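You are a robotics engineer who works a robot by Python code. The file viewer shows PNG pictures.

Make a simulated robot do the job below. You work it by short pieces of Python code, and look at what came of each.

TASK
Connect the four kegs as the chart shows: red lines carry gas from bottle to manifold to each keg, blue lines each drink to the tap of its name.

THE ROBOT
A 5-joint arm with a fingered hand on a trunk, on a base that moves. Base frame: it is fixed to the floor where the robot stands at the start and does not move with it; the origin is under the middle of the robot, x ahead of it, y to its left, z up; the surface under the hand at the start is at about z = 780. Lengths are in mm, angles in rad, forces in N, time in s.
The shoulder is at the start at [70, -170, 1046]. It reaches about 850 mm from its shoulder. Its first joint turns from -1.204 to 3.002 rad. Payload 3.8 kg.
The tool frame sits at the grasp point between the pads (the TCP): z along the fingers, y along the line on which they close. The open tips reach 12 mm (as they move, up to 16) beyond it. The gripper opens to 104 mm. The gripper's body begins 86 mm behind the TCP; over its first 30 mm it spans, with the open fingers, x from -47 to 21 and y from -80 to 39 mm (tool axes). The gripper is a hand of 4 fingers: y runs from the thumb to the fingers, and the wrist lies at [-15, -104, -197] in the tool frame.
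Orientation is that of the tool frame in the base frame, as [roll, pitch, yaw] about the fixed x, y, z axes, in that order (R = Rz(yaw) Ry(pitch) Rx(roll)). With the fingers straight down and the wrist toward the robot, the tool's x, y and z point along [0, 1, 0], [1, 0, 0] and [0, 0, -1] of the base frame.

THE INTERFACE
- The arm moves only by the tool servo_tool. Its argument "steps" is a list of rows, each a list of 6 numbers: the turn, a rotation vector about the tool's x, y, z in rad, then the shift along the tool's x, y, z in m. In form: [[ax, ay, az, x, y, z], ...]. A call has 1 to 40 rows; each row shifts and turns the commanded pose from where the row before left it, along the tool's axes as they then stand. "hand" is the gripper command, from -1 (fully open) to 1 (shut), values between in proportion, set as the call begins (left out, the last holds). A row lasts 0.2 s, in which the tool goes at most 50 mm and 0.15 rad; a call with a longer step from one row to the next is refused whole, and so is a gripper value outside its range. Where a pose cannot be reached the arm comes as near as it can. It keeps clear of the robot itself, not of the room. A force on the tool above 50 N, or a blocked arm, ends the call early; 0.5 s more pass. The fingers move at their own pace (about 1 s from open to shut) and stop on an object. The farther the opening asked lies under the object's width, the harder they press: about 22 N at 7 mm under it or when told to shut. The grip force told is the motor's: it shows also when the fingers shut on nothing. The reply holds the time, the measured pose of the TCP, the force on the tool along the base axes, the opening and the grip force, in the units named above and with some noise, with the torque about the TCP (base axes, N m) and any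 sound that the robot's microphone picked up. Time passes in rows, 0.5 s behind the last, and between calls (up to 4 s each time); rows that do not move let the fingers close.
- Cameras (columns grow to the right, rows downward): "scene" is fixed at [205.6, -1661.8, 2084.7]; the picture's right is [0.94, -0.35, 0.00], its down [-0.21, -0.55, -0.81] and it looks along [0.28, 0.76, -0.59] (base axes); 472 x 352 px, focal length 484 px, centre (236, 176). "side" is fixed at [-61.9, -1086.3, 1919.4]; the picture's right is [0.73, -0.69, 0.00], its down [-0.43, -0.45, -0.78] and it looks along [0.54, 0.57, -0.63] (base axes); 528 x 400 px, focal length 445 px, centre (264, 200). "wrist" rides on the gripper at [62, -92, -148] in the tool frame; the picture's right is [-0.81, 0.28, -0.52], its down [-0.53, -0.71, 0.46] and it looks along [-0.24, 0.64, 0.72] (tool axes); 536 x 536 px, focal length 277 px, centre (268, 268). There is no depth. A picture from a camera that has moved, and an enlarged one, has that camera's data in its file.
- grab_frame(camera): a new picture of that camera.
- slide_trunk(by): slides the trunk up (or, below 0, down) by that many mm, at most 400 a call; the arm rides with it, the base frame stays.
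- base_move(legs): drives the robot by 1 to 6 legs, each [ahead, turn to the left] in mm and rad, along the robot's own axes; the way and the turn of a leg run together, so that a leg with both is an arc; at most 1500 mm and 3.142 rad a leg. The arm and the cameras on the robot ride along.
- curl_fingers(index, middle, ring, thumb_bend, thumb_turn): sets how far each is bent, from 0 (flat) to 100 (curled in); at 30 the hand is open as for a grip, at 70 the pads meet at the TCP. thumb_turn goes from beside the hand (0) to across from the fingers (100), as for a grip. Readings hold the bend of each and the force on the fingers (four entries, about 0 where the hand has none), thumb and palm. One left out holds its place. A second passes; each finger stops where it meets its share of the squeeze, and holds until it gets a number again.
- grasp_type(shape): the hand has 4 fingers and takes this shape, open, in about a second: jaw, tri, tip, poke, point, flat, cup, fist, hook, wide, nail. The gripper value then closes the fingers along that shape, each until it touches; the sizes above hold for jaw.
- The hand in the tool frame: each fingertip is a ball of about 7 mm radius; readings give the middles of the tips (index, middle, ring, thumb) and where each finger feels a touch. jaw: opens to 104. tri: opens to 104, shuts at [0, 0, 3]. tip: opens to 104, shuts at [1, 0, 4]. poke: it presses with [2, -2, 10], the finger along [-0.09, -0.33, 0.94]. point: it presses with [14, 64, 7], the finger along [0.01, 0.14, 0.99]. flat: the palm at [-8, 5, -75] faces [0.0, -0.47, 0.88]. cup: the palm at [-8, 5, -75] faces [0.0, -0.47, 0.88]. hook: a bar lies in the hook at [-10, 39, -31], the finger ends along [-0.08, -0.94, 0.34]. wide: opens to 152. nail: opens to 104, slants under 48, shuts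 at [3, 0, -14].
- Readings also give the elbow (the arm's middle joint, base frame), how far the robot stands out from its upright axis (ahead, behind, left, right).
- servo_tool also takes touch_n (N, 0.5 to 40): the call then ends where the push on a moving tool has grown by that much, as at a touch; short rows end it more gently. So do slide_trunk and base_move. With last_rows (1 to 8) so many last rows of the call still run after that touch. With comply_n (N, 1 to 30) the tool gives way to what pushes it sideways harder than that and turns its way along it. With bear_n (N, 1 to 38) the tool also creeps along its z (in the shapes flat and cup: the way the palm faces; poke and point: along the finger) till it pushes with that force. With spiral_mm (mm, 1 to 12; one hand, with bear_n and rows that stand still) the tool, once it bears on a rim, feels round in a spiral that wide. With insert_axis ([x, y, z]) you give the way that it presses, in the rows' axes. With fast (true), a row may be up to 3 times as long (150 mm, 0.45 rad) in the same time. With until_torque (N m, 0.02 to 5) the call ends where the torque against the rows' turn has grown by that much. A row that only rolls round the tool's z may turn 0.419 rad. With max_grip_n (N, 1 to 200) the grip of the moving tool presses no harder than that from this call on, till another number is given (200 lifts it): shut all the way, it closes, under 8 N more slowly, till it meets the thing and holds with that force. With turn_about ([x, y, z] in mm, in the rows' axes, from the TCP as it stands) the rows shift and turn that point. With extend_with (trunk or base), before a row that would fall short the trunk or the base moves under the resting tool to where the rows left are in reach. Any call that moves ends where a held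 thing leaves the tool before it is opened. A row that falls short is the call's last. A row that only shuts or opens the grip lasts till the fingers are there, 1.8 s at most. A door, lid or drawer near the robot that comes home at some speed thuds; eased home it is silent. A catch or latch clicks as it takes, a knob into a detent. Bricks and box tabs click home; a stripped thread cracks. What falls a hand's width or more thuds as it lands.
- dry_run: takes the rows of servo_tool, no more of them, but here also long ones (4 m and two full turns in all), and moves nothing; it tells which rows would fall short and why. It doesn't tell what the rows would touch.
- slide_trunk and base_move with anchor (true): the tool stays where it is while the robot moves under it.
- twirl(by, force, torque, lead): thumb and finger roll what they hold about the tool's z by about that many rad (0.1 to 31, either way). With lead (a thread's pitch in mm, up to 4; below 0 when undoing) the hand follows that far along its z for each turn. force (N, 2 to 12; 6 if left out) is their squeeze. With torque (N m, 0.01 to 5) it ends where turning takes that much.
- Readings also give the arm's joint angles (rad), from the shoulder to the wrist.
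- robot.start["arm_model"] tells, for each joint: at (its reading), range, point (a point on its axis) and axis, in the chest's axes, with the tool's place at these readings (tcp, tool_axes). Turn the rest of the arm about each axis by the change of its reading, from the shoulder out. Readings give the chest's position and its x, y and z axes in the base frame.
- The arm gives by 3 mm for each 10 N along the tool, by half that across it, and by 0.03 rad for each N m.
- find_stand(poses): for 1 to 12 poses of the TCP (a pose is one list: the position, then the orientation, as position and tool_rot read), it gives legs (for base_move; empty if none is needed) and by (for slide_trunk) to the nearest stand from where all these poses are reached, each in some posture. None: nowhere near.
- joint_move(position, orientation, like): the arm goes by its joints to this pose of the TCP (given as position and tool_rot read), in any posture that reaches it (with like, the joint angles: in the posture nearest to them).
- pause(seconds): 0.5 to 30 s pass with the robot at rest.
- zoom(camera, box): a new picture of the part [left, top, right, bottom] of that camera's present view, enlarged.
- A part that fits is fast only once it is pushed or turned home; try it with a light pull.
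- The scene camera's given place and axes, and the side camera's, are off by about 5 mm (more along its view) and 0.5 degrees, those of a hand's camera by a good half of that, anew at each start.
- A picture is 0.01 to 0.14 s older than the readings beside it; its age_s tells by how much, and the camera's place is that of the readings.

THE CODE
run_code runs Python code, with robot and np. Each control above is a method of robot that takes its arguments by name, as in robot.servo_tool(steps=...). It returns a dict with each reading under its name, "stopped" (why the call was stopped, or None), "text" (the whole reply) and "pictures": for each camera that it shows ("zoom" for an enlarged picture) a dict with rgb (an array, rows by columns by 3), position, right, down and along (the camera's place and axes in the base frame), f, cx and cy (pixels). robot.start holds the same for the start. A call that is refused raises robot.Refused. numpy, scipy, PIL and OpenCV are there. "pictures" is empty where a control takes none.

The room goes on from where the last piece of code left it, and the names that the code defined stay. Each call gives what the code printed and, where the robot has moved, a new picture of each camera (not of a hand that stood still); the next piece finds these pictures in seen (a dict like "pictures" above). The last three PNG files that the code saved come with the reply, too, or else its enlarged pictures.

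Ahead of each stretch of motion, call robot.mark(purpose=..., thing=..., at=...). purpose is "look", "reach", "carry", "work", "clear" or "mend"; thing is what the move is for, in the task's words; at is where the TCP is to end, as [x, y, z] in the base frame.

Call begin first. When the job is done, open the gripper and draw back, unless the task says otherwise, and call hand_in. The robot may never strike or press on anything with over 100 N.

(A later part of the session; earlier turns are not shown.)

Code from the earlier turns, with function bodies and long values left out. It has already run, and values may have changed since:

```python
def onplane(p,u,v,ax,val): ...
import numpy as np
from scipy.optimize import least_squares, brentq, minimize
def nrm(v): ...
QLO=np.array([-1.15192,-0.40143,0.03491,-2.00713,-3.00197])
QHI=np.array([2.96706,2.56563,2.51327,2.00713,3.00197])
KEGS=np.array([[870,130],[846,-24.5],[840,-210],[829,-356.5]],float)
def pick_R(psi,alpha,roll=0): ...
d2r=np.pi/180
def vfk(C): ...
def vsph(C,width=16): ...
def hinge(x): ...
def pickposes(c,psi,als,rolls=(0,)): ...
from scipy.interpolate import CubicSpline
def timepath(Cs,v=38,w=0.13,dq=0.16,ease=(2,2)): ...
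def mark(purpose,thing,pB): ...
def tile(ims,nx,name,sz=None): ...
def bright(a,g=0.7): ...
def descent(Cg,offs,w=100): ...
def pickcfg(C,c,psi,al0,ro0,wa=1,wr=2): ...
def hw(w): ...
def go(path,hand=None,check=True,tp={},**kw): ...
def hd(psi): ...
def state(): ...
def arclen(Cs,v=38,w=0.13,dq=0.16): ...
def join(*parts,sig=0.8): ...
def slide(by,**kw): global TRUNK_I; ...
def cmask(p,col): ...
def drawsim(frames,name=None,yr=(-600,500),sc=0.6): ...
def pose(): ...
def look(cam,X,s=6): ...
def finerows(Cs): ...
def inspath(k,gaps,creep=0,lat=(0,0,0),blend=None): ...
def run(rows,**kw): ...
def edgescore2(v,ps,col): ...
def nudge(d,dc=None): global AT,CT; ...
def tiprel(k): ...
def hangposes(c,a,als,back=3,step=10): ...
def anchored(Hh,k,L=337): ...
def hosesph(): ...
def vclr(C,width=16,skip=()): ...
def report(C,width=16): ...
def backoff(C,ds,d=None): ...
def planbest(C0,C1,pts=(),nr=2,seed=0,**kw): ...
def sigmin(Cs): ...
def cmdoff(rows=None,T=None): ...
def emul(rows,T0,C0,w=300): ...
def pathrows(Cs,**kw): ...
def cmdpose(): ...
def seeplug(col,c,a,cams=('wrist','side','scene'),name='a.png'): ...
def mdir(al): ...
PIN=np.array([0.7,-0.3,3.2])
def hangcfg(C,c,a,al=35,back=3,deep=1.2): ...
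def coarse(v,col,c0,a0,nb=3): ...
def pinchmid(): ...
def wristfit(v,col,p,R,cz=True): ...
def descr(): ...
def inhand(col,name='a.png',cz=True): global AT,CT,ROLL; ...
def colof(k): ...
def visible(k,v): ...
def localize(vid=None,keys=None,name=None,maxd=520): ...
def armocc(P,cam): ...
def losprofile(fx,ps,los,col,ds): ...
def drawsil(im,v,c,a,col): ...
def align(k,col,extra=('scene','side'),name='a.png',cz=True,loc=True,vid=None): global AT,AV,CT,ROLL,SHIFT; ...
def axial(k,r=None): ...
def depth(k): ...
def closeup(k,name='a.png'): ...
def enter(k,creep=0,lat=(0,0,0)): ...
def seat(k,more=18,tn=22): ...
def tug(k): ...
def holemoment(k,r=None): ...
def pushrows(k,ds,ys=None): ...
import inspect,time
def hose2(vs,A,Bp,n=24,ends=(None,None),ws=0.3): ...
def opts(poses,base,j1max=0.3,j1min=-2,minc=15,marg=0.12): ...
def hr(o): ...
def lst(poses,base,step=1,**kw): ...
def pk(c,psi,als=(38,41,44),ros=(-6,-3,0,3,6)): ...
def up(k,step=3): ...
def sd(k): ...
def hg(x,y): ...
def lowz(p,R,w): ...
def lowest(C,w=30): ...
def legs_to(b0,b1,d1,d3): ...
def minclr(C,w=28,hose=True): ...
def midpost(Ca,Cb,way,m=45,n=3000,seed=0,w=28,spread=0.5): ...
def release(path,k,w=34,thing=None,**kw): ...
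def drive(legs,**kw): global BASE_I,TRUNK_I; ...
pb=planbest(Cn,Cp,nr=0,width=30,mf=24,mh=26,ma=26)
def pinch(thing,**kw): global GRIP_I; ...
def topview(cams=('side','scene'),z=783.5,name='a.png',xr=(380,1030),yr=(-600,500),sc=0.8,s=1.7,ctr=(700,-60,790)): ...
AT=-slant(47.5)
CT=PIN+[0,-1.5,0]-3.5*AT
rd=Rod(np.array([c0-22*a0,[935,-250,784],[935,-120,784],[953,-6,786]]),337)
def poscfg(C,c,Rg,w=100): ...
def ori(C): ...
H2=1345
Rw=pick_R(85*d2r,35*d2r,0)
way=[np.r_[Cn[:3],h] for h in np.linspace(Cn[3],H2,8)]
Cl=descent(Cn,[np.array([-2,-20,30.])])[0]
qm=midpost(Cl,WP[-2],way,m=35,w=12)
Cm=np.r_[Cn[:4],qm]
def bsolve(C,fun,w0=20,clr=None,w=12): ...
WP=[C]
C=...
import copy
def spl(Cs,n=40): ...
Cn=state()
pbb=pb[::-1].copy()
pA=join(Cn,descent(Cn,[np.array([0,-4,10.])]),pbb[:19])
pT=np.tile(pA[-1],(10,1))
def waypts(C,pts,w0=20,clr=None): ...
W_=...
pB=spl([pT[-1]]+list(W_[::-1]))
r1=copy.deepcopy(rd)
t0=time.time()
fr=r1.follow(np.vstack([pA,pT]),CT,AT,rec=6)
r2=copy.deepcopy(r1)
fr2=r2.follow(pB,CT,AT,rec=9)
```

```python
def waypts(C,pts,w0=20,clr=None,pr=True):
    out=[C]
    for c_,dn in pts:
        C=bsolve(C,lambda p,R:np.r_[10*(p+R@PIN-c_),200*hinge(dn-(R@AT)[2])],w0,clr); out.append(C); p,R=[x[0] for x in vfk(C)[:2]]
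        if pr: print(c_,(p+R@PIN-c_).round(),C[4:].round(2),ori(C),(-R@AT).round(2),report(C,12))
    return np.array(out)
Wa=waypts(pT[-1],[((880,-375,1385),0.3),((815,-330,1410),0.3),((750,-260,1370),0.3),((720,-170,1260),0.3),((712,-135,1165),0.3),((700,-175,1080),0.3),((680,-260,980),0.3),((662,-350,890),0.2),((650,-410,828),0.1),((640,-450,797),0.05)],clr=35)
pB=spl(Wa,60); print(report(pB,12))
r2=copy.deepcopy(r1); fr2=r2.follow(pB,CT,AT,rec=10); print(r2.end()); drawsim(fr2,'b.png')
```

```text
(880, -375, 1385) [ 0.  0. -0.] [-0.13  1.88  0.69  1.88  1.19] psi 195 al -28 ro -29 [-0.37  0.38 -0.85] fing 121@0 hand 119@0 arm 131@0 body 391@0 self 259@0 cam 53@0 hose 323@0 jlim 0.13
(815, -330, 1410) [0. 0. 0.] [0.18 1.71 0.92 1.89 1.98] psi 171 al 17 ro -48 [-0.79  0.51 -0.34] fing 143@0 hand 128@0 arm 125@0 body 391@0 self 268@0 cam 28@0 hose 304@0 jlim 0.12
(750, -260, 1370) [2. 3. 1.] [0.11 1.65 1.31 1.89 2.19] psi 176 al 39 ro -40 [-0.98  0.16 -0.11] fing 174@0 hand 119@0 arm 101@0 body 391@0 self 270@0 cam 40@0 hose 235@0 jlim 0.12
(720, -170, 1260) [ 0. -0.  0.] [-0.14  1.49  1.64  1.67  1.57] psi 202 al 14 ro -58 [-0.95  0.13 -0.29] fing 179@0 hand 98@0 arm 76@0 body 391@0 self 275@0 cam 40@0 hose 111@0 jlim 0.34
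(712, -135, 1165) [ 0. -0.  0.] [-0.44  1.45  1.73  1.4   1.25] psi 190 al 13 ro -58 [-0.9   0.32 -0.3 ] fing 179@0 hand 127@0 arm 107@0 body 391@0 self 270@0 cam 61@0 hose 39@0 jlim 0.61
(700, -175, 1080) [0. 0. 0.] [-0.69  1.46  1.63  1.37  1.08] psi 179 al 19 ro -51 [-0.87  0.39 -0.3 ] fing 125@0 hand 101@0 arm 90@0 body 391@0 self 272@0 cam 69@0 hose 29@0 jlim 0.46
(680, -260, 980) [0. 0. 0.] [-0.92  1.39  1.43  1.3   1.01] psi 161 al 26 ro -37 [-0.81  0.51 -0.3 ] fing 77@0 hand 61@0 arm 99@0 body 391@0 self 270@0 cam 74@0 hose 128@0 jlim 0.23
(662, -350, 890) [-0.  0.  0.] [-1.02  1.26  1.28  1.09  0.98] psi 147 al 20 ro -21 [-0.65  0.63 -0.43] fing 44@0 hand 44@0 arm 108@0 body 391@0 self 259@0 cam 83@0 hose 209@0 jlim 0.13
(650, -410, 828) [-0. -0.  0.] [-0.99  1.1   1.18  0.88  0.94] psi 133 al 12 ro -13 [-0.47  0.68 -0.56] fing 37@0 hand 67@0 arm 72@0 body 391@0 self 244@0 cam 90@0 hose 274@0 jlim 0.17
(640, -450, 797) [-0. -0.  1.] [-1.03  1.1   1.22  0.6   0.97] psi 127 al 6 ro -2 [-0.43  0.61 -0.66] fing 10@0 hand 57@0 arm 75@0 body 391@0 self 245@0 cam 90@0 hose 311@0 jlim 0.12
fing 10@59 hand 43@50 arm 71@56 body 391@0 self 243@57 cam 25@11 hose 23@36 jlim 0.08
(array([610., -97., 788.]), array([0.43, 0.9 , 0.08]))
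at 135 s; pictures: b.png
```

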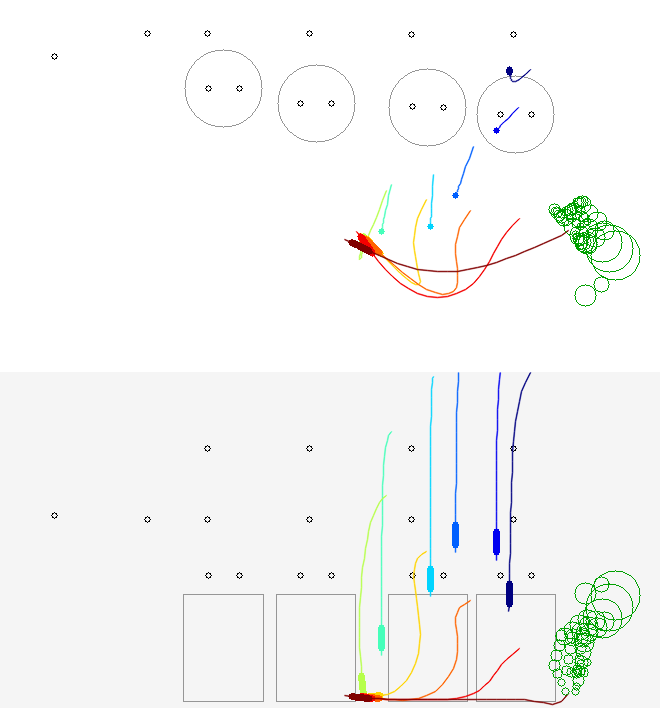

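```python
def wayd(C,pts,w0=20,clr=35,pr=True,wd=60):
    """pts: (pinch point, wished direction of the hose's exit)"""
    out=[C]
    for c_,dn in pts:
        C=bsolve(C,lambda p,R:np.r_[10*(p+R@PIN-c_),wd*(-R@AT-nrm(dn))],w0,clr); out.append(C); p,R=[x[0] for x in vfk(C)[:2]]
        if pr: print(c_,(p+R@PIN-c_).round(),C[4:].round(2),ori(C),(-R@AT).round(2),report(C,12))
    return np.array(out)
dw=(0,0.3,-1)
Wa=wayd(pT[-1],[((875,-372,1385),dw),((810,-320,1400),dw),((750,-240,1350),dw),((725,-165,1250),dw),((722,-140,1170),dw),((712,-185,1085),(0,0.6,-1)),((695,-275,985),(0,1,-0.8)),((675,-365,895),(0,1,-0.5)),((660,-425,830),(0,1,-0.3)),((652,-455,798),(0,1,-0.2))])
pB=spl(Wa,60); print(report(pB,12))
r2=copy.deepcopy(r1); fr2=r2.follow(pB,CT,AT,rec=10); print(r2.end()); drawsim(fr2,'b.png')
```

```text
(875, -372, 1385) [0. 0. 0.] [0.02 1.77 0.74 1.89 1.04] psi 209 al -44 ro -32 [-0.22  0.48 -0.85] fing 130@0 hand 128@0 arm 137@0 body 391@0 self 265@0 cam 60@0 hose 321@0 jlim 0.12
(810, -320, 1400) [1. 1. 0.] [0.19 1.67 0.97 1.89 1.97] psi 174 al 16 ro -49 [-0.81  0.48 -0.34] fing 145@0 hand 123@0 arm 118@0 body 391@0 self 269@0 cam 28@0 hose 290@0 jlim 0.12
(750, -240, 1350) [0. 1. 0.] [0.07 1.68 1.39 1.89 1.71] psi 206 al 7 ro -46 [-0.89  0.09 -0.45] fing 194@0 hand 122@0 arm 101@0 body 391@0 self 269@0 cam 27@0 hose 207@0 jlim 0.12
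(725, -165, 1250) [0. 0. 0.] [-0.34  1.76  1.65  1.8   0.28] psi 269 al -62 ro -27 [-0.42  0.33 -0.84] fing 180@0 hand 108@0 arm 82@0 body 391@0 self 267@0 cam 90@0 hose 99@0 jlim 0.21
(722, -140, 1170) [0. 0. 0.] [-0.67  1.92  1.7   1.61 -0.24] psi -89 al -65 ro -16 [-0.26  0.37 -0.89] fing 181@0 hand 101@0 arm 70@0 body 391@0 self 259@0 cam 90@0 hose 33@0 jlim 0.40
(712, -185, 1085) [ 0.  0. -0.] [-0.89  1.69  1.59  1.56 -0.55] psi 260 al -74 ro -13 [-0.09  0.55 -0.83] fing 118@0 hand 54@0 arm 107@0 body 391@0 self 272@0 cam 90@0 hose 63@0 jlim 0.26
(695, -275, 985) [-0.  0.  0.] [-0.78  1.08  1.27  1.61 -0.25] psi 224 al -73 ro -34 [ 0.03  0.7  -0.71] fing 74@0 hand 86@0 arm 101@0 body 391@0 self 240@0 cam 90@0 hose 159@0 jlim 0.37
(675, -365, 895) [0. 0. 0.] [-0.72  0.92  0.9   1.57  0.28] psi 177 al -31 ro -46 [-0.17  0.71 -0.68] fing 75@0 hand 55@0 arm 29@0 body 391@0 self 223@0 cam 90@0 hose 240@0 jlim 0.43
(660, -425, 830) [0. 0. 0.] [-0.81  0.96  0.91  1.09  1.22] psi 113 al 27 ro -18 [-0.26  0.9  -0.34] fing 38@0 hand 30@0 arm 33@0 body 391@0 self 227@0 cam 75@0 hose 291@0 jlim 0.34
(652, -455, 798) [0. 0. 1.] [-0.92  1.02  1.07  0.68  1.52] psi 97 al 25 ro 1 [-0.12  0.92 -0.38] fing 11@0 hand 31@0 arm 51@0 body 391@0 self 234@0 cam 88@0 hose 334@0 jlim 0.23
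fing 11@59 hand 30@53 arm 21@49 body 391@0 self 222@48 cam 24@14 hose 26@30 jlim 0.09
(array([664., -74., 788.]), array([0.09, 0.99, 0.07]))
at 135 s; pictures: b.png
```

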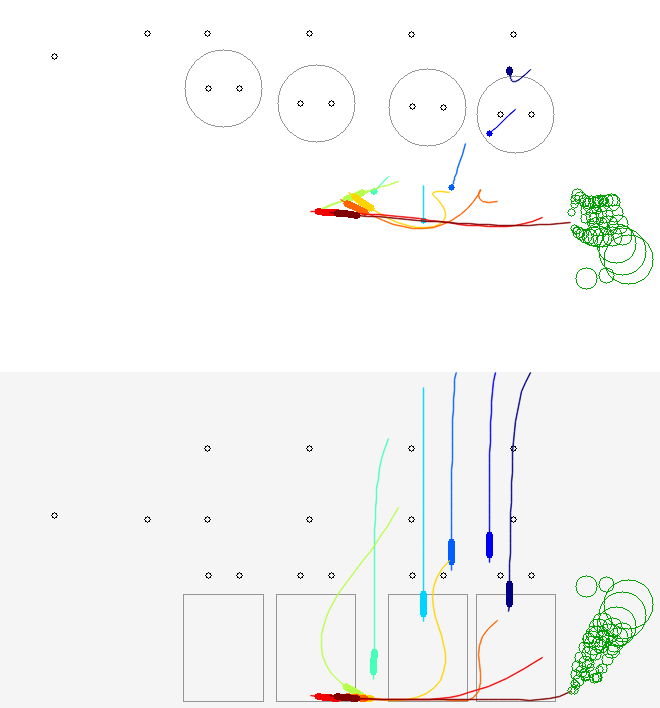

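```python
def wayq(C,pts,w0=20,clr=35,pr=True,wq=60):
    """pts: (pinch point, wished q5)"""
    out=[C]
    for c_,q5 in pts:
        def f(q):
            C2=np.r_[C[:4],q]; p,R=[x[0] for x in vfk(C2)[:2]]; c2=vclr(C2,12)
            return np.concatenate([2*(p+R@PIN-c_),w0*(q-C[4:]),[wq*(q[4]-q5)]]+[hinge(clr-c2[k].ravel()) for k in ('hand','arm','cam','hose')])
        C=np.r_[C[:4],least_squares(f,np.clip(C[4:],QLO+0.13,QHI-0.13),bounds=(QLO+0.12,QHI-0.12)).x]; out.append(C); p,R=[x[0] for x in vfk(C)[:2]]
        if pr: print(c_,(p+R@PIN-c_).round(),C[4:].round(2),ori(C),(-R@AT).round(2),report(C,12))
    return np.array(out)
Wa=wayq(pT[-1],[((868,-368,1382),1.1),((812,-315,1385),1.1),((765,-240,1335),1.1),((745,-165,1245),1.1),((738,-135,1170),1.1),((735,-185,1085),1.2),((715,-275,985),1.3),((680,-370,895),1.4),((645,-445,828),1.5),((625,-485,797),1.55)])
pB=spl(Wa,60); print(report(pB,12))
r2=copy.deepcopy(r1); fr2=r2.follow(pB,CT,AT,rec=10); print(r2.end()); drawsim(fr2,'b.png')
```

```text
(868, -368, 1382) [1. 0. 0.] [0.03 1.76 0.76 1.89 1.15] psi 205 al -38 ro -36 [-0.32  0.5  -0.81] fing 134@0 hand 128@0 arm 135@0 body 391@0 self 266@0 cam 54@0 hose 316@0 jlim 0.12
(812, -315, 1385) [10.  7.  2.] [0.14 1.7  1.01 1.89 1.54] psi 203 al -17 ro -46 [-0.65  0.43 -0.62] fing 161@0 hand 120@0 arm 114@0 body 391@0 self 268@0 cam 36@0 hose 275@0 jlim 0.12
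(765, -240, 1335) [ 3.  4. -0.] [-0.03  1.75  1.36  1.89  1.32] psi 223 al -16 ro -42 [-0.74  0.12 -0.67] fing 182@0 hand 117@0 arm 99@0 body 391@0 self 266@0 cam 46@0 hose 191@0 jlim 0.12
(745, -165, 1245) [-0. -0.  0.] [-0.21  1.58  1.61  1.63  1.12] psi 228 al -23 ro -52 [-0.77  0.24 -0.59] fing 168@0 hand 96@0 arm 76@0 body 391@0 self 274@0 cam 60@0 hose 87@0 jlim 0.38
(738, -135, 1170) [-1. -0.  1.] [-0.43  1.58  1.72  1.36  1.11] psi 203 al -3 ro -51 [-0.83  0.3  -0.48] fing 169@0 hand 108@0 arm 89@0 body 391@0 self 275@0 cam 68@0 hose 31@0 jlim 0.65
(735, -185, 1085) [-1. -2. -0.] [-0.45  1.11  1.44  1.53  1.14] psi 165 al 21 ro -70 [-0.75  0.64 -0.15] fing 105@0 hand 51@0 arm 34@0 body 391@0 self 245@0 cam 61@0 hose 27@0 jlim 0.48
(715, -275, 985) [0. 0. 0.] [-0.65  1.09  1.19  1.46  1.28] psi 132 al 44 ro -47 [-0.64  0.77 -0.04] fing 45@0 hand 42@0 arm 102@0 body 391@0 self 242@0 cam 57@0 hose 128@0 jlim 0.50
(680, -370, 895) [-0.  0.  0.] [-0.77  1.02  0.98  1.3   1.39] psi 115 al 42 ro -25 [-0.4   0.92 -0.08] fing 43@0 hand 59@0 arm 51@0 body 391@0 self 234@0 cam 59@0 hose 225@0 jlim 0.38
(645, -445, 828) [0. 0. 0.] [-0.92  1.03  0.99  0.94  1.48] psi 104 al 31 ro -4 [-0.22  0.94 -0.28] fing 39@0 hand 33@0 arm 54@0 body 391@0 self 236@0 cam 75@0 hose 317@0 jlim 0.24
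(625, -485, 797) [1. 2. 0.] [-1.03  1.08  1.12  0.58  1.46] psi 101 al 18 ro 6 [-0.21  0.84 -0.49] fing 7@0 hand 30@0 arm 67@0 body 391@0 self 242@0 cam 90@0 hose 357@0 jlim 0.12
fing 7@59 hand 29@43 arm 32@34 body 391@0 self 233@50 cam 36@11 hose 7@29 jlim 0.11
(array([ 641., -105.,  788.]), array([0.18, 0.98, 0.07]))
at 135 s; pictures: b.png
```

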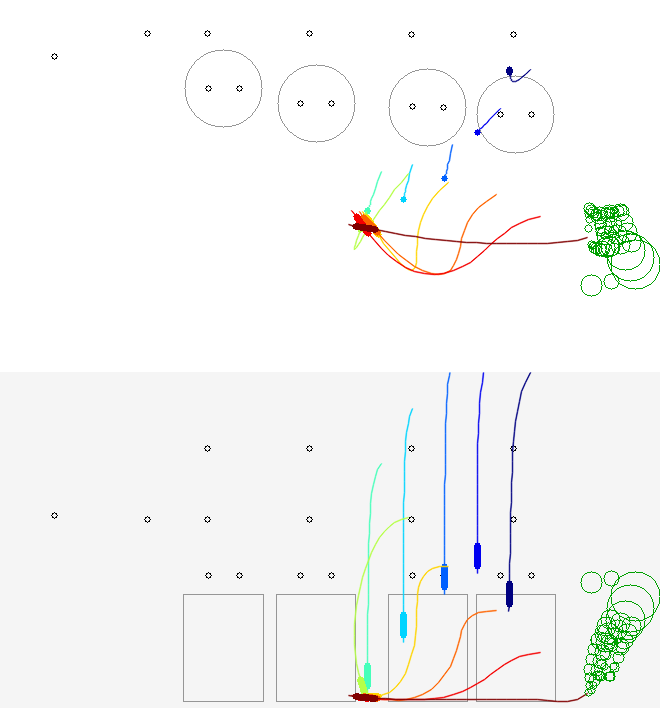

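```python
mark('carry','red line from behind the Tonic keg',vfk(pT[-1])[0][0])
r=go(pA,tp=dict(v=28,w=0.12))
if r and not r['stopped'] and r['grip_width']>5:
    r=slide(H2-state()[3])
tile([bright(look('wrist',pose()[0],3)['rgb']),bright(look('side',[890,-350,1130],2.5)['rgb']),bright(look('scene',[890,-350,1130],2.5)['rgb'])],3,'a.png')
```

```text
t 139.3 stop None | p [ 905.  -386.6  997.1] F [ 0.4 -0.9 -0.1] T [-0.01, -0.03, -0.02] w 11.7 gf 9.7 | base [302.  -29.6] 24.15 h 1004.2 q [-0.213  1.822  0.693  1.761  1.169] | model err [ 0.2 -0.  -0. ] [0.001 0.004 0.002]
    {'touch': [[0.7, 6.5, 4.0], None, None, [-0.7, -9.5, 2.4]], "joints allow a turn about the tool's z of": [0.0, 0.0]}
   rows 18 miss [0.3 0.8 0.3] [0.14 0.28 0.07] dq [-1.052  0.003  0.001  0.001 -0.001  0.005]
t 143.7 stop None | p [ 904.5 -387.3 1336.1] F [ 0.5 -0.6 -0.7] T [-0.04, -0.04, -0.05] w 11.7 gf 9.9 | base [302.2 -31.2] 24.15 h 1340.8 q [-0.209  1.826  0.695  1.759  1.175] | model err [-0.9 -0.1 -0.3] [-0.001 -0.    -0.001]
    {'touch': [[0.3, 6.6, 3.2], None, None, [-2.3, -10.7, 4.1]]}
at 144 s; pictures: scene, wrist, side, a.png
```

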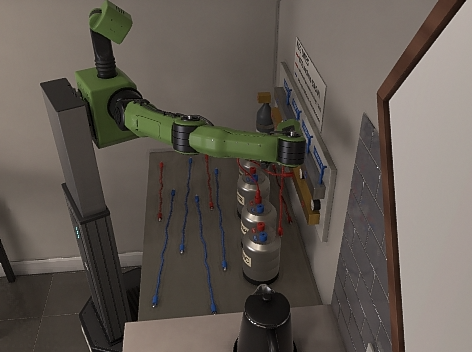

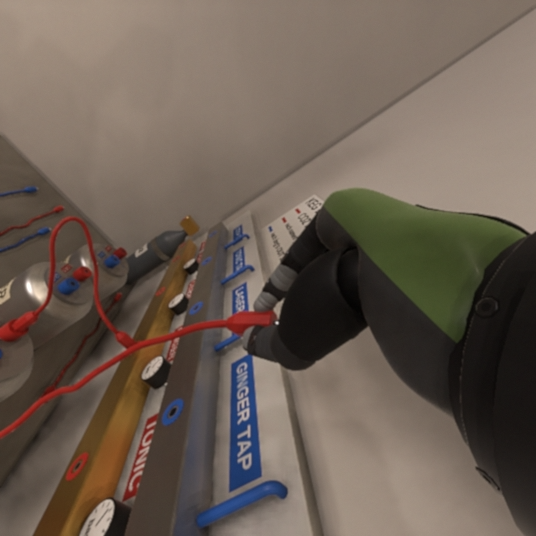

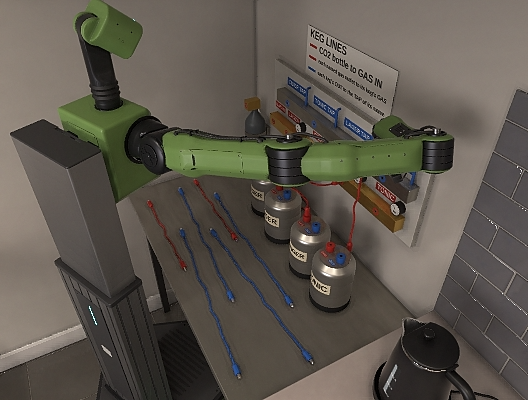

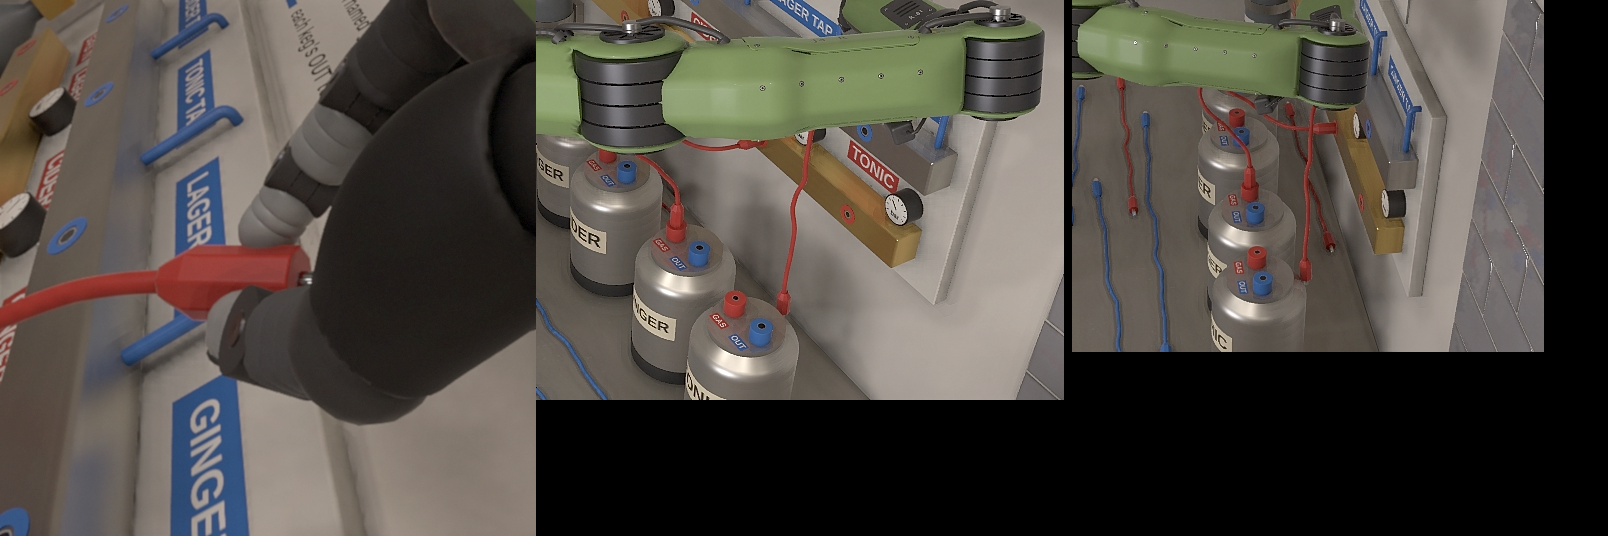

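```python
Cn=state()
Wa=wayq(Cn,[((872,-362,1380),1.1),((818,-305,1385),1.1),((772,-235,1338),1.1),((748,-165,1260),1.0),((738,-135,1205),0.9)],pr=True)
pB=spl(Wa,40); print(report(pB,12))
r2=copy.deepcopy(r1); fr2=r2.follow(pB,CT,AT,rec=10); print([f[0][-1].round().tolist() for f in fr2])
mark('carry','red line from behind the Tonic keg',vfk(pB[-1])[0][0])
r=go(pB,tp=dict(v=26,w=0.12,ease=(3,3)))
cf=r2.end()[0]
tile([bright(look('wrist',pose()[0],3)['rgb']),bright(look('side',cf+[0,0,60],3)['rgb']),bright(look('scene',cf+[0,0,60],3)['rgb'])],3,'a.png'); print(cf)
```

```text
(872, -362, 1380) [ 0.  0. -0.] [-0.07  1.84  0.76  1.89  1.12] psi 204 al -34 ro -30 [-0.34  0.4  -0.85] fing 130@0 hand 121@0 arm 129@0 body 392@0 self 261@0 cam 56@0 hose 310@0 jlim 0.12
(818, -305, 1385) [6. 4. 1.] [0.14 1.72 1.04 1.89 1.37] psi 214 al -29 ro -42 [-0.55  0.41 -0.72] fing 168@0 hand 121@0 arm 114@0 body 392@0 self 267@0 cam 44@0 hose 271@0 jlim 0.12
(772, -235, 1338) [1. 1. 0.] [0.01 1.73 1.36 1.89 1.18] psi 233 al -29 ro -39 [-0.64  0.17 -0.75] fing 181@0 hand 119@0 arm 100@0 body 392@0 self 267@0 cam 53@0 hose 193@0 jlim 0.12
(748, -165, 1260) [-0. -0.  0.] [-0.15  1.58  1.61  1.66  1.01] psi 240 al -36 ro -48 [-0.69  0.27 -0.67] fing 171@0 hand 102@0 arm 78@0 body 392@0 self 273@0 cam 64@0 hose 101@0 jlim 0.34
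(738, -135, 1205) [-0. -0.  0.] [-0.29  1.48  1.7   1.5   0.91] psi 236 al -38 ro -53 [-0.7   0.39 -0.59] fing 177@0 hand 104@0 arm 85@0 body 392@0 self 274@0 cam 74@0 hose 50@0 jlim 0.51
fing 78@0 hand 96@36 arm 77@34 body 392@0 self 261@5 cam 44@16 hose 50@39 jlim 0.11
[[905.0, -348.0, 930.0], [886.0, -341.0, 964.0], [822.0, -309.0, 985.0], [785.0, -273.0, 988.0], [751.0, -247.0, 972.0], [728.0, -227.0, 946.0], [710.0, -199.0, 913.0], [698.0, -166.0, 884.0], [689.0, -131.0, 848.0], [680.0, -104.0, 813.0]]
t 147.2 stop stopped in row 8: the held thing left the tool; the commanded pose is now the measured one | p [ 835.2 -318.  1389.9] F [ 0.8 -0.1 -0.5] T [0.0, -0.01, 0.0] w 0.2 gf 4.3 | base [301.6 -30.7] 24.14 h 1346.0 q [0.099 1.74  0.977 1.892 1.312] | model err [ 0.1 -0.1 -0.4] [-0.     0.002 -0.   ]
    {"joints allow a turn about the tool's z of": [0.0, 0.0], 'heard': 'thud, thud', 'stopped in row 8': 'the held thing left the tool; the commanded pose is now the measured one'}
   rows 19 miss [  96.2 -180.4  182.8] [-13.08  -5.1  -18.38] dq [ 5.459  0.386  0.264 -0.724  0.391  0.403]
[ 680. -104.  838.]
at 148 s; pictures: scene, wrist, side, a.png
```

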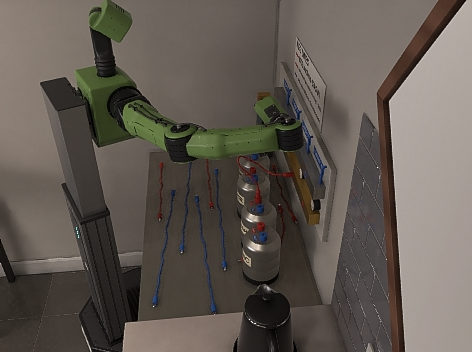

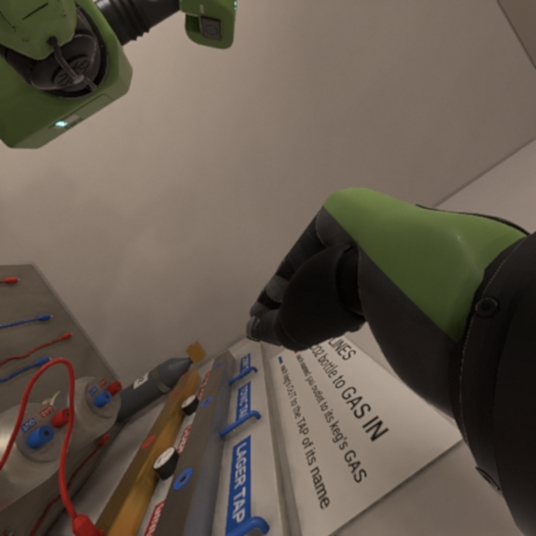

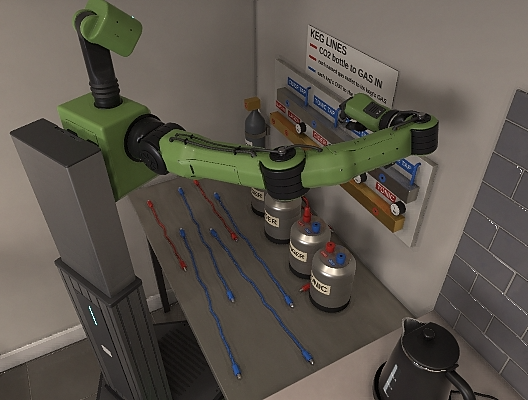

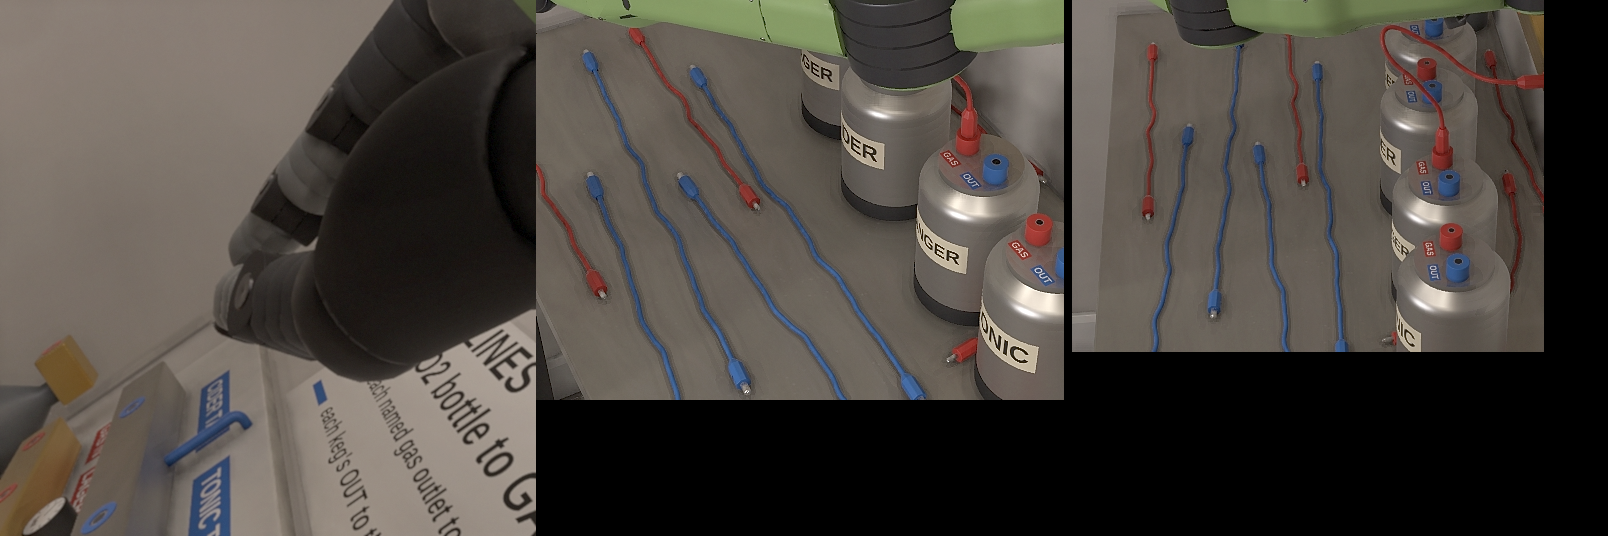

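```python
tile([bright(look('side',[780,-285,800],8)['rgb']),bright(look('scene',[780,-285,800],8)['rgb']),bright(look('side',[920,-130,800],5)['rgb']),bright(look('scene',[920,-150,800],5)['rgb'])],4,'b.png')
v=look('side',[780,-285,800],8); m=cmask(v,'r'); m[:100]=0; ys,xs=np.nonzero(m); print(xs.mean(),ys.mean()); c=onplane(v,(xs.mean(),ys.mean()),789) if True else None; print(c)
```

```text
280.9502231376588 235.96429797459663
Traceback (most recent call last):
  File "code133", line 3, in <module>
    v=look('side',[780,-285,800],8); m=cmask(v,'r'); m[:100]=0; ys,xs=np.nonzero(m); print(xs.mean(),ys.mean()); c=onplane(v,(xs.mean(),ys.mean()),789) if True else None; print(c)
                                                                                                                   ~~~~~~~^^^^^^^^^^^^^^^^^^^^^^^^^^^^^
TypeError: onplane() missing 2 required positional arguments: 'ax' and 'val'
at 148 s; pictures: none, as the robot has not moved
```

```python
c=onplane(v,xs.mean(),ys.mean(),2,789); print(c)
c4,a4=seeplug('r',c,hd(185*d2r),cams=('side','scene'))
tile([bright(look('side',[780,-285,800],8)['rgb']),bright(look('scene',[780,-285,800],8)['rgb']),bright(look('side',[920,-130,800],5)['rgb']),bright(look('scene',[920,-150,800],5)['rgb'])],2,'b.png')
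```

```text
[ 781.53965464 -296.5895288   789.        ]
plug at [ 781.3 -297.5  789.3] axis [-0.986 -0.163  0.047] heading -170.6 dip -2.7 mask fit [ 780.1 -297.4  789. ]
at 148 s; pictures: a.png, b.png
```

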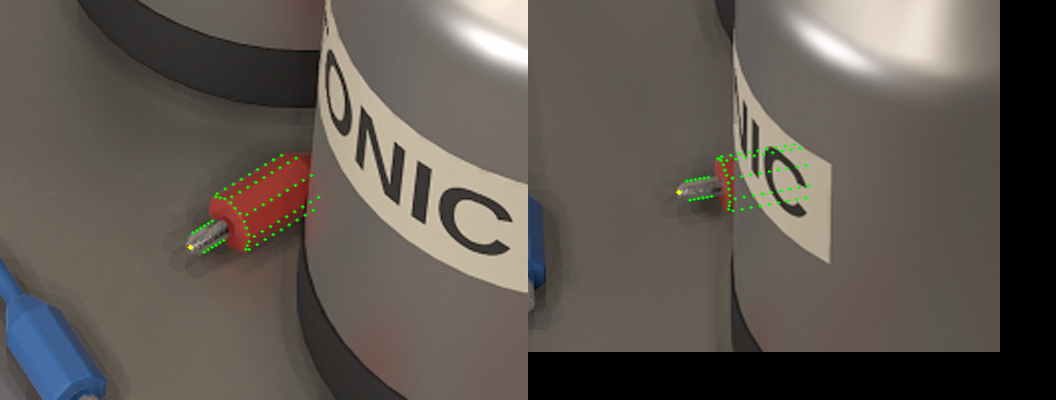

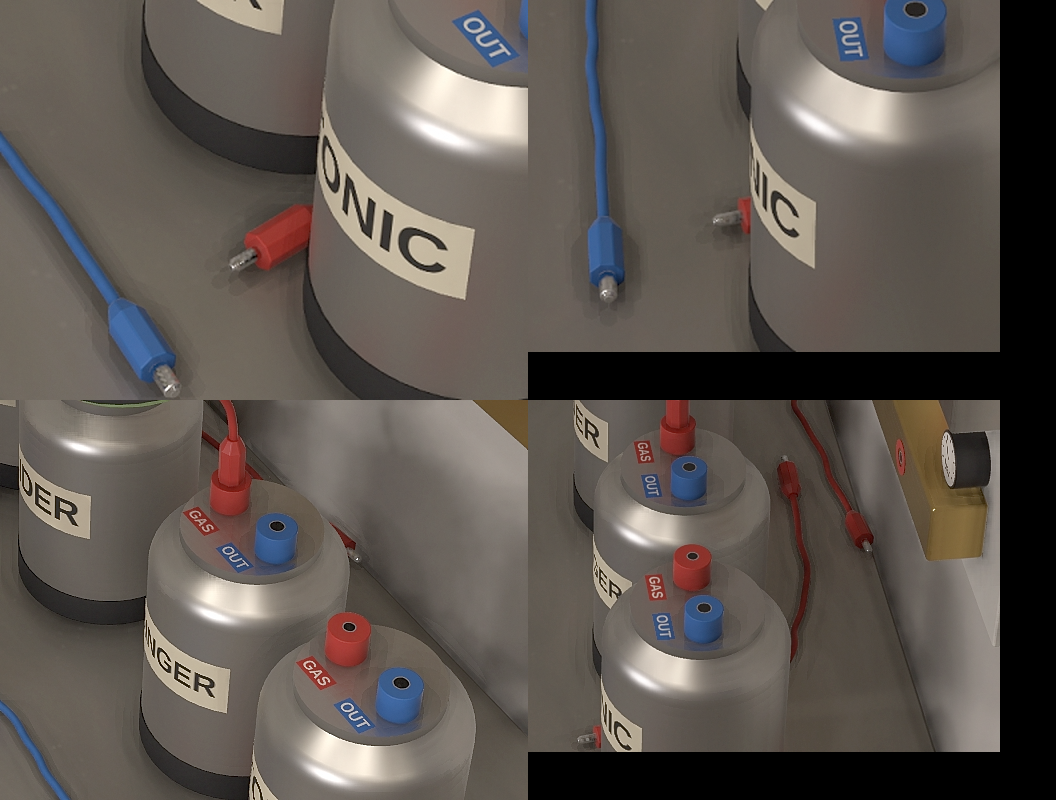

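```python
Cn=state(); base=Cn[:3]; res=[]
def kegclr(C,w):
    p,R,Ph,rh,nF=vsph(C,w)[:5]; P=Ph[0]; d=np.linalg.norm(P[:,None,:2]-KEGS[None],axis=2)-66.5-rh[:,None]; d[P[:,2]-rh>975]=99
    return d.min(),(P[:,2]-rh-780.5).min()
for s_ in (8,20):
  for ps_ in (135,150,165,180,195):
    cc=c4+s_*a4; cc[2]=789.5
    o=opts(pickposes(cc,ps_*d2r,range(-60,-9,10),(-8,-4,0,4,8)),base,j1max=3,minc=12)
    o=[(kegclr(C,26 if s_<10 else 20),l,C) for l,C,k_ in o]; o=sorted([x for x in o if x[0][1]>-1.5],key=lambda x:-x[0][0])
    for kc,l,C in o[:3]: print(s_,ps_,l,np.round(kc,1),round(C[3]),C[4:].round(2))
```

```text
8 135 (-30, -8) [-5.2 -0.4] 1430 [-0.44  0.54  1.27  0.06 -0.05]
8 135 (-20, -8) [-5.5 -0.5] 1320 [-0.72  0.94  1.71 -0.15  0.47]
8 135 (-30, -4) [-7.8  1. ] 1399 [-0.51  0.61  1.46 -0.14  0.  ]
8 150 (-40, -8) [ 5.7 -0.3] 1395 [-0.52  0.61  1.34  0.2  -0.23]
8 150 (-40, -4) [5.3 1.1] 1386 [-0.55  0.63  1.43  0.07 -0.24]
8 150 (-40, 0) [3.7 1.5] 1374 [-0.58  0.67  1.53 -0.07 -0.24]
8 165 (-60, 8) [ 0.7 -1.3] 1410 [-0.47  0.51  1.2   0.34 -0.83]
8 165 (-60, -8) [ 0.6 -0.2] 1397 [-0.44  0.53  1.03  0.68 -0.63]
8 165 (-60, 4) [0.6 0.1] 1406 [-0.47  0.52  1.17  0.42 -0.78]
8 180 (-60, 8) [-4.  -1.3] 1318 [-0.71  0.82  1.52  0.34 -0.68]
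8 180 (-50, 8) [-4.1 -1.3] 1298 [-0.81  1.    1.67  0.17 -0.42]
8 180 (-60, -8) [-4.1 -0.3] 1310 [-0.66  0.8   1.34  0.68 -0.49]
8 195 (-60, 8) [-7.8 -1.3] 1273 [-0.83  1.05  1.54  0.54 -0.62]
8 195 (-50, 8) [-7.9 -1.3] 1270 [-0.9   1.19  1.63  0.41 -0.42]
8 195 (-60, -8) [-7.9 -0.3] 1254 [-0.77  1.03  1.39  0.85 -0.42]
20 135 (-30, -8) [ 6.6 -0. ] 1447 [-0.42  0.51  1.18  0.12 -0.08]
20 135 (-30, -4) [4.1 1.2] 1424 [-0.48  0.56  1.36 -0.06 -0.05]
20 135 (-30, 0) [1.8 1.5] 1382 [-0.57  0.66  1.59 -0.29  0.03]
20 150 (-40, 0) [14.9  1.5] 1391 [-0.57  0.62  1.47 -0.01 -0.28]
20 150 (-40, -4) [14.9  1.3] 1400 [-0.55  0.6   1.38  0.12 -0.27]
20 150 (-40, -8) [14.9  0.1] 1407 [-0.52  0.58  1.29  0.25 -0.25]
20 165 (-60, 8) [10.6 -0.9] 1420 [-0.47  0.49  1.15  0.38 -0.85]
20 165 (-60, 4) [10.5  0.3] 1415 [-0.47  0.5   1.13  0.46 -0.8 ]
20 165 (-60, -8) [10.5  0.2] 1404 [-0.44  0.51  1.    0.71 -0.64]
20 180 (-60, 8) [ 6.4 -0.9] 1326 [-0.72  0.79  1.5   0.37 -0.7 ]
20 180 (-60, 4) [6.3 0.3] 1324 [-0.72  0.79  1.46  0.45 -0.65]
20 180 (-60, -8) [6.3 0.2] 1316 [-0.67  0.78  1.33  0.7  -0.51]
20 195 (-60, 8) [ 2.9 -0.9] 1280 [-0.84  1.03  1.53  0.55 -0.65]
20 195 (-50, 8) [ 2.9 -0.9] 1276 [-0.91  1.17  1.63  0.42 -0.45]
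20 195 (-60, 4) [2.8 0.3] 1275 [-0.83  1.03  1.5   0.63 -0.6 ]
at 148 s; pictures: none, as the robot has not moved
```

```python
Cs0=np.r_[Cn[:4],-0.6,0.7,1.5,0.1,-0.3]
for s_ in (8,10,20):
  for ps_ in (155,160,165,170,175):
    for al0 in (-40,-50):
      cc=c4+s_*a4; cc[2]=789.3
      C,al_,ro_,e_,y_=pickcfg(Cs0,cc,ps_*d2r,al0,0)
      print(s_,ps_,'al %.0f ro %.0f e %.1f'%(al_,ro_,e_),np.round(kegclr(C,26 if s_<12 else 20),1),C[4:].round(2),report(C,24)[:40])
```

```text
8 155 al -40 ro -0 e 0.0 [3.8 1.4] [-0.66  0.78  1.63 -0.05 -0.18] fing 1@0 hand 21@0 arm 89@0 body 392@0 s
8 155 al -41 ro 1 e 0.0 [3.8 1. ] [-0.66  0.77  1.64 -0.07 -0.19] fing 1@0 hand 20@0 arm 89@0 body 392@0 s
8 160 al -44 ro -0 e 0.0 [2.1 1.5] [-0.66  0.77  1.58  0.06 -0.27] fing 1@0 hand 29@0 arm 93@0 body 392@0 s
8 160 al -44 ro 0 e 0.0 [2.1 1.2] [-0.66  0.77  1.59  0.04 -0.28] fing 1@0 hand 28@0 arm 93@0 body 392@0 s
8 165 al -48 ro -0 e 0.0 [0.4 1.5] [-0.66  0.76  1.53  0.18 -0.38] fing 0@0 hand 37@0 arm 99@0 body 392@0 s
8 165 al -48 ro 0 e 0.0 [0.4 1.3] [-0.66  0.76  1.53  0.17 -0.38] fing 0@0 hand 37@0 arm 99@0 body 392@0 s
8 170 al -54 ro -0 e 0.0 [-1.2  1.4] [-0.65  0.73  1.45  0.32 -0.51] fing -1@0 hand 32@0 arm 90@0 body 392@0 
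8 170 al -54 ro -0 e 0.0 [-1.2  1.4] [-0.65  0.73  1.46  0.32 -0.51] fing -1@0 hand 32@0 arm 90@0 body 392@0 
8 175 al -62 ro 1 e 0.1 [-2.7  1.1] [-0.61  0.69  1.34  0.5  -0.69] fing -3@0 hand 9@0 arm 69@0 body 392@0 s
8 175 al -63 ro 1 e 0.1 [-2.7  1.2] [-0.61  0.69  1.33  0.52 -0.69] fing -3@0 hand 7@0 arm 67@0 body 392@0 s
10 155 al -40 ro 0 e 0.0 [5.3 1.4] [-0.66  0.78  1.63 -0.05 -0.17] fing 1@0 hand 23@0 arm 90@0 body 392@0 s
10 155 al -40 ro 1 e 0.0 [5.3 1. ] [-0.66  0.78  1.64 -0.08 -0.19] fing 1@0 hand 22@0 arm 90@0 body 392@0 s
10 160 al -43 ro -0 e 0.0 [3.5 1.5] [-0.67  0.78  1.59  0.06 -0.26] fing 1@0 hand 30@0 arm 94@0 body 392@0 s
10 160 al -44 ro 0 e 0.0 [3.5 1.2] [-0.67  0.77  1.6   0.04 -0.27] fing 1@0 hand 30@0 arm 94@0 body 392@0 s
10 165 al -48 ro -0 e 0.0 [1.9 1.5] [-0.67  0.76  1.53  0.18 -0.37] fing 1@0 hand 39@0 arm 100@0 body 392@0 
10 165 al -48 ro 0 e 0.0 [1.8 1.3] [-0.67  0.76  1.54  0.17 -0.37] fing 1@0 hand 39@0 arm 100@0 body 392@0 
10 170 al -53 ro -0 e 0.0 [0.2 1.4] [-0.65  0.74  1.46  0.32 -0.5 ] fing 0@0 hand 33@0 arm 91@0 body 392@0 s
10 170 al -53 ro -0 e 0.0 [0.2 1.4] [-0.65  0.74  1.46  0.32 -0.5 ] fing 0@0 hand 33@0 arm 91@0 body 392@0 s
10 175 al -62 ro 1 e 0.1 [-1.3  1.1] [-0.62  0.69  1.35  0.5  -0.68] fing -1@0 hand 10@0 arm 70@0 body 392@0 
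10 175 al -62 ro 1 e 0.1 [-1.3  1.2] [-0.62  0.69  1.34  0.51 -0.68] fing -1@0 hand 9@0 arm 69@0 body 392@0 s
20 155 al -38 ro 0 e 0.0 [13.2  1.3] [-0.69  0.8   1.65 -0.06 -0.14] fing 1@0 hand 31@0 arm 96@0 body 392@0 s
20 155 al -39 ro 1 e 0.0 [13.2  1. ] [-0.69  0.79  1.66 -0.08 -0.16] fing 0@0 hand 30@0 arm 96@0 body 392@0 s
20 160 al -42 ro -0 e 0.0 [11.7  1.4] [-0.7   0.79  1.61  0.05 -0.23] fing 1@0 hand 38@0 arm 100@0 body 392@0 
20 160 al -42 ro 1 e 0.0 [11.7  1.2] [-0.7   0.79  1.62  0.03 -0.24] fing 1@0 hand 37@0 arm 100@0 body 392@0 
20 165 al -46 ro -0 e 0.0 [10.3  1.5] [-0.7   0.78  1.56  0.17 -0.34] fing 1@0 hand 46@0 arm 106@0 body 392@0 
20 165 al -46 ro 0 e 0.0 [10.2  1.3] [-0.7   0.78  1.56  0.16 -0.34] fing 1@0 hand 46@0 arm 105@0 body 392@0 
20 170 al -51 ro -0 e 0.0 [8.9 1.4] [-0.69  0.76  1.49  0.3  -0.46] fing 1@0 hand 39@0 arm 97@0 body 392@0 s
20 170 al -51 ro -0 e 0.0 [8.8 1.4] [-0.69  0.76  1.49  0.3  -0.47] fing 1@0 hand 39@0 arm 97@0 body 392@0 s
20 175 al -59 ro 1 e 0.1 [7.6 1.2] [-0.66  0.71  1.39  0.47 -0.64] fing 1@0 hand 18@0 arm 78@0 body 392@0 s
20 175 al -59 ro 1 e 0.0 [7.5 1.3] [-0.66  0.71  1.38  0.48 -0.63] fing 1@0 hand 16@0 arm 76@0 body 392@0 s
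at 148 s; pictures: none, as the robot has not moved
```

```python
def thumbcfg(C,t,psi,al0,w):
    y=hd((psi-90)*d2r); return pickcfg(C,np.array(t,float)+y*(w/2+7.3),psi*d2r,al0,0)[0]
Cs0=np.r_[Cn[:4],-0.68,0.78,1.57,0.1,-0.3]; wv=27
T1=thumbcfg(Cs0,(763,-317.5,790),162,-45,wv); T2=thumbcfg(T1,(762,-292,790),162,-45,wv)
for C in (T1,T2): print(ori(C),np.round(kegclr(C,wv),1),report(C,wv))
Cp=descent(T1,[np.array([-24,4,34.])])[0]; print(report(Cp,wv),kegclr(Cp,wv))
Cn=state()
pa=planbest(Cn,Cp,pts=[(680,-330,1050),(640,-380,1000)],nr=1,width=wv,mf=25,mh=30); print(report(pa,wv)); print(vfk(pa[::2])[0].round()); print(pa[::4,4:].round(2))
```

```text
psi 162 al -45 ro 0 [5.2 2.1] fing 2@0 hand 34@0 arm 97@0 body 392@0 self 204@0 cam 90@0 hose 155@0 jlim 0.48
psi 162 al -46 ro -0 [2.7 2.1] fing 2@0 hand 29@0 arm 104@0 body 392@0 self 195@0 cam 90@0 hose 148@0 jlim 0.50
fing 26@0 hand 44@0 arm 105@0 body 392@0 self 232@0 cam 90@0 hose 140@0 jlim 0.31 (np.float64(26.248826292659302), np.float64(34.49633139073421))
costs [31189, 30696, 30697, 30705]
fing 23@15 hand 31@16 arm 70@6 body 392@0 self 232@21 cam 47@0 hose 62@10 jlim 0.11
[[ 835. -318. 1388.]
 [ 832. -303. 1324.]
 [ 825. -291. 1260.]
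 [ 815. -280. 1198.]
 [ 803. -272. 1135.]
 [ 788. -266. 1075.]
 [ 772. -262. 1015.]
 [ 757. -263.  959.]
 [ 749. -266.  907.]
 [ 747. -274.  865.]
 [ 746. -285.  836.]]
[[ 0.1   1.74  0.98  1.89  1.31]
 [-0.18  1.6   1.09  1.87  1.1 ]
 [-0.45  1.47  1.19  1.69  0.84]
 [-0.68  1.33  1.32  1.38  0.55]
 [-0.84  1.2   1.49  0.88  0.23]
 [-0.86  1.04  1.73  0.15 -0.04]]
at 148 s; pictures: none, as the robot has not moved
```

```python
pa=planbest(Cn,Cp,pts=[(700,-290,1050)],nr=0,width=wv,mf=35,mh=40); print(report(pa,wv))
mark('mend','fallen red line',vfk(Cp)[0][0])
r=go(join(pa),hand=hw(wv))
c4,a4=seeplug('r',c4,a4,cams=('wrist',))
```

```text
costs [31556, 31556]
fing 26@21 hand 39@16 arm 69@6 body 392@0 self 232@21 cam 47@0 hose 64@9 jlim 0.10
t 151.2 stop None | p [ 736.4 -266.3  893.2] F [0.7 0.5 0.7] T [-0.01, 0.01, -0.02] w 25.5 gf 0.0 | base [302.5 -30.4] 24.15 h 1346.4 q [-0.866  1.166  1.532  0.799  0.141] | model err [-1.3 -0.2 -0.7] [-0.  0. -0.]
    {'out of reach, approached as far as the arm can': "row 16 (row 16: the arm can't take that pose from this posture; short by 13.0 mm and 0.052 rad)", "joints allow a turn about the tool's z of": [0.0, 0.0]}
   rows 22 miss [-7.9 26.5 66.3] [28.3   2.73 19.24] dq [ 2.817 -0.025  0.169 -0.262  0.86   0.241]
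plug at [ 780.1 -297.5  788.6] axis [-0.99  -0.14   0.016] heading -171.9 dip -0.9 mask fit [ 778.9 -297.7  788.6]
at 151 s; pictures: scene, wrist, side, a.png
```

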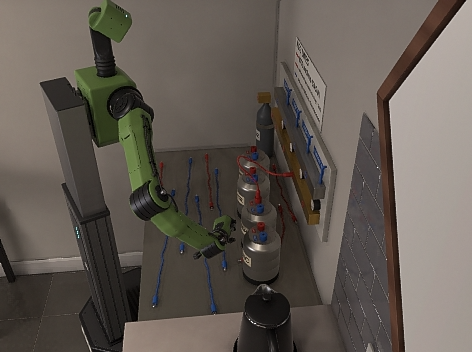

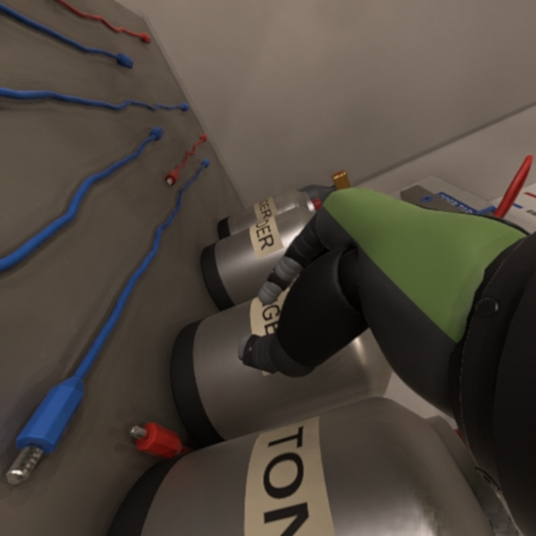

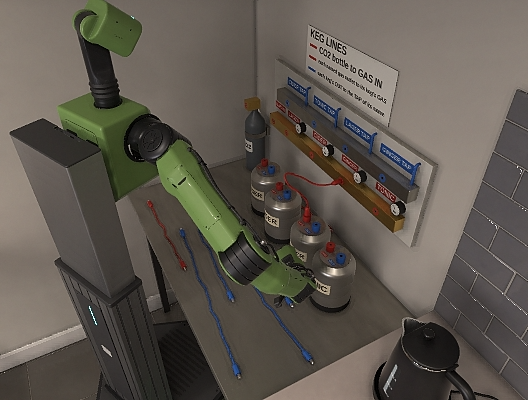

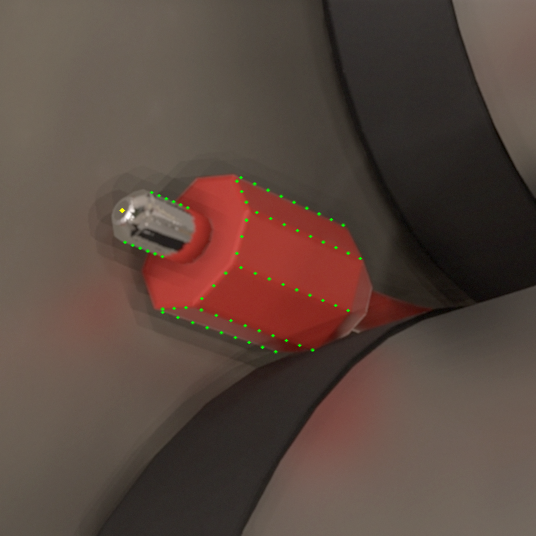

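```python
Ct=timepath(join(pa)); print(Ct[12:,4:].round(2)); print(np.round(sigmin(Ct),3))
print(r['text'])
```

```text
[[-0.73  1.3   1.36  1.33  0.45]
 [-0.79  1.26  1.41  1.19  0.35]
 [-0.83  1.22  1.46  1.03  0.25]
 [-0.86  1.19  1.51  0.88  0.18]
 [-0.87  1.15  1.56  0.73  0.11]
 [-0.88  1.12  1.6   0.57  0.06]
 [-0.88  1.09  1.65  0.42  0.01]
 [-0.87  1.06  1.7   0.27 -0.03]
 [-0.86  1.03  1.74  0.11 -0.07]
 [-0.85  1.01  1.78 -0.01 -0.09]
 [-0.84  1.    1.79 -0.06 -0.1 ]]
[172.233 171.566 169.619 167.305 166.24  166.829 168.926 171.773 174.049 174.606 173.219 170.123 165.418 159.011 151.803 144.63  137.898 132.012 127.372 124.33  123.132 123.417 123.19 ]
time_s: 151.2
position: [645.4, -443.4, 893.2]
tool_rot: [2.663, 0.511, 2.72]
ft_force: [0.8, 0.3, 0.7]
ft_torque: [-0.01, 0.01, -0.02]
grip_width: 25.5
gripper_force: 0.0
shape: tip
bend: [59.0, 93.0, 95.0, 59.0, 100.0]
finger forces: [0.0, 0.0, 0.0, 0.0, 0.0, 0.0]
fingertips: [[-0.1, 20.1, 3.6], [-7.4, -3.6, -47.1], [-25.6, -7.8, -55.0], [-0.3, -22.1, 2.2]]
joint angles: [-0.866, 1.166, 0.0, 1.532, 0.0, 0.799, 0.141]
elbow: [349.8, -583.4, 1234.7]
out of reach, approached as far as the arm can: row 16 (row 16: the arm can't take that pose from this posture; short by 13.0 mm and 0.052 rad)
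joints allow a turn about the tool's z of: [0.0, 0.0]
trunk travel left (down, up): [-798.0, 142.0]
robot x, y, heading: [286.1, -106.7, 0.165]
stands out: [323.0, 272.0, 309.0, 581.0]
chest position: [285.1, -105.7, 1346.4]
chest axes: [[0.9862, 0.1658, 0.0001], [-0.1658, 0.9862, 0.0003], [-0.0001, -0.0003, 1.0]]
at 151 s; pictures: none, as the robot has not moved
```

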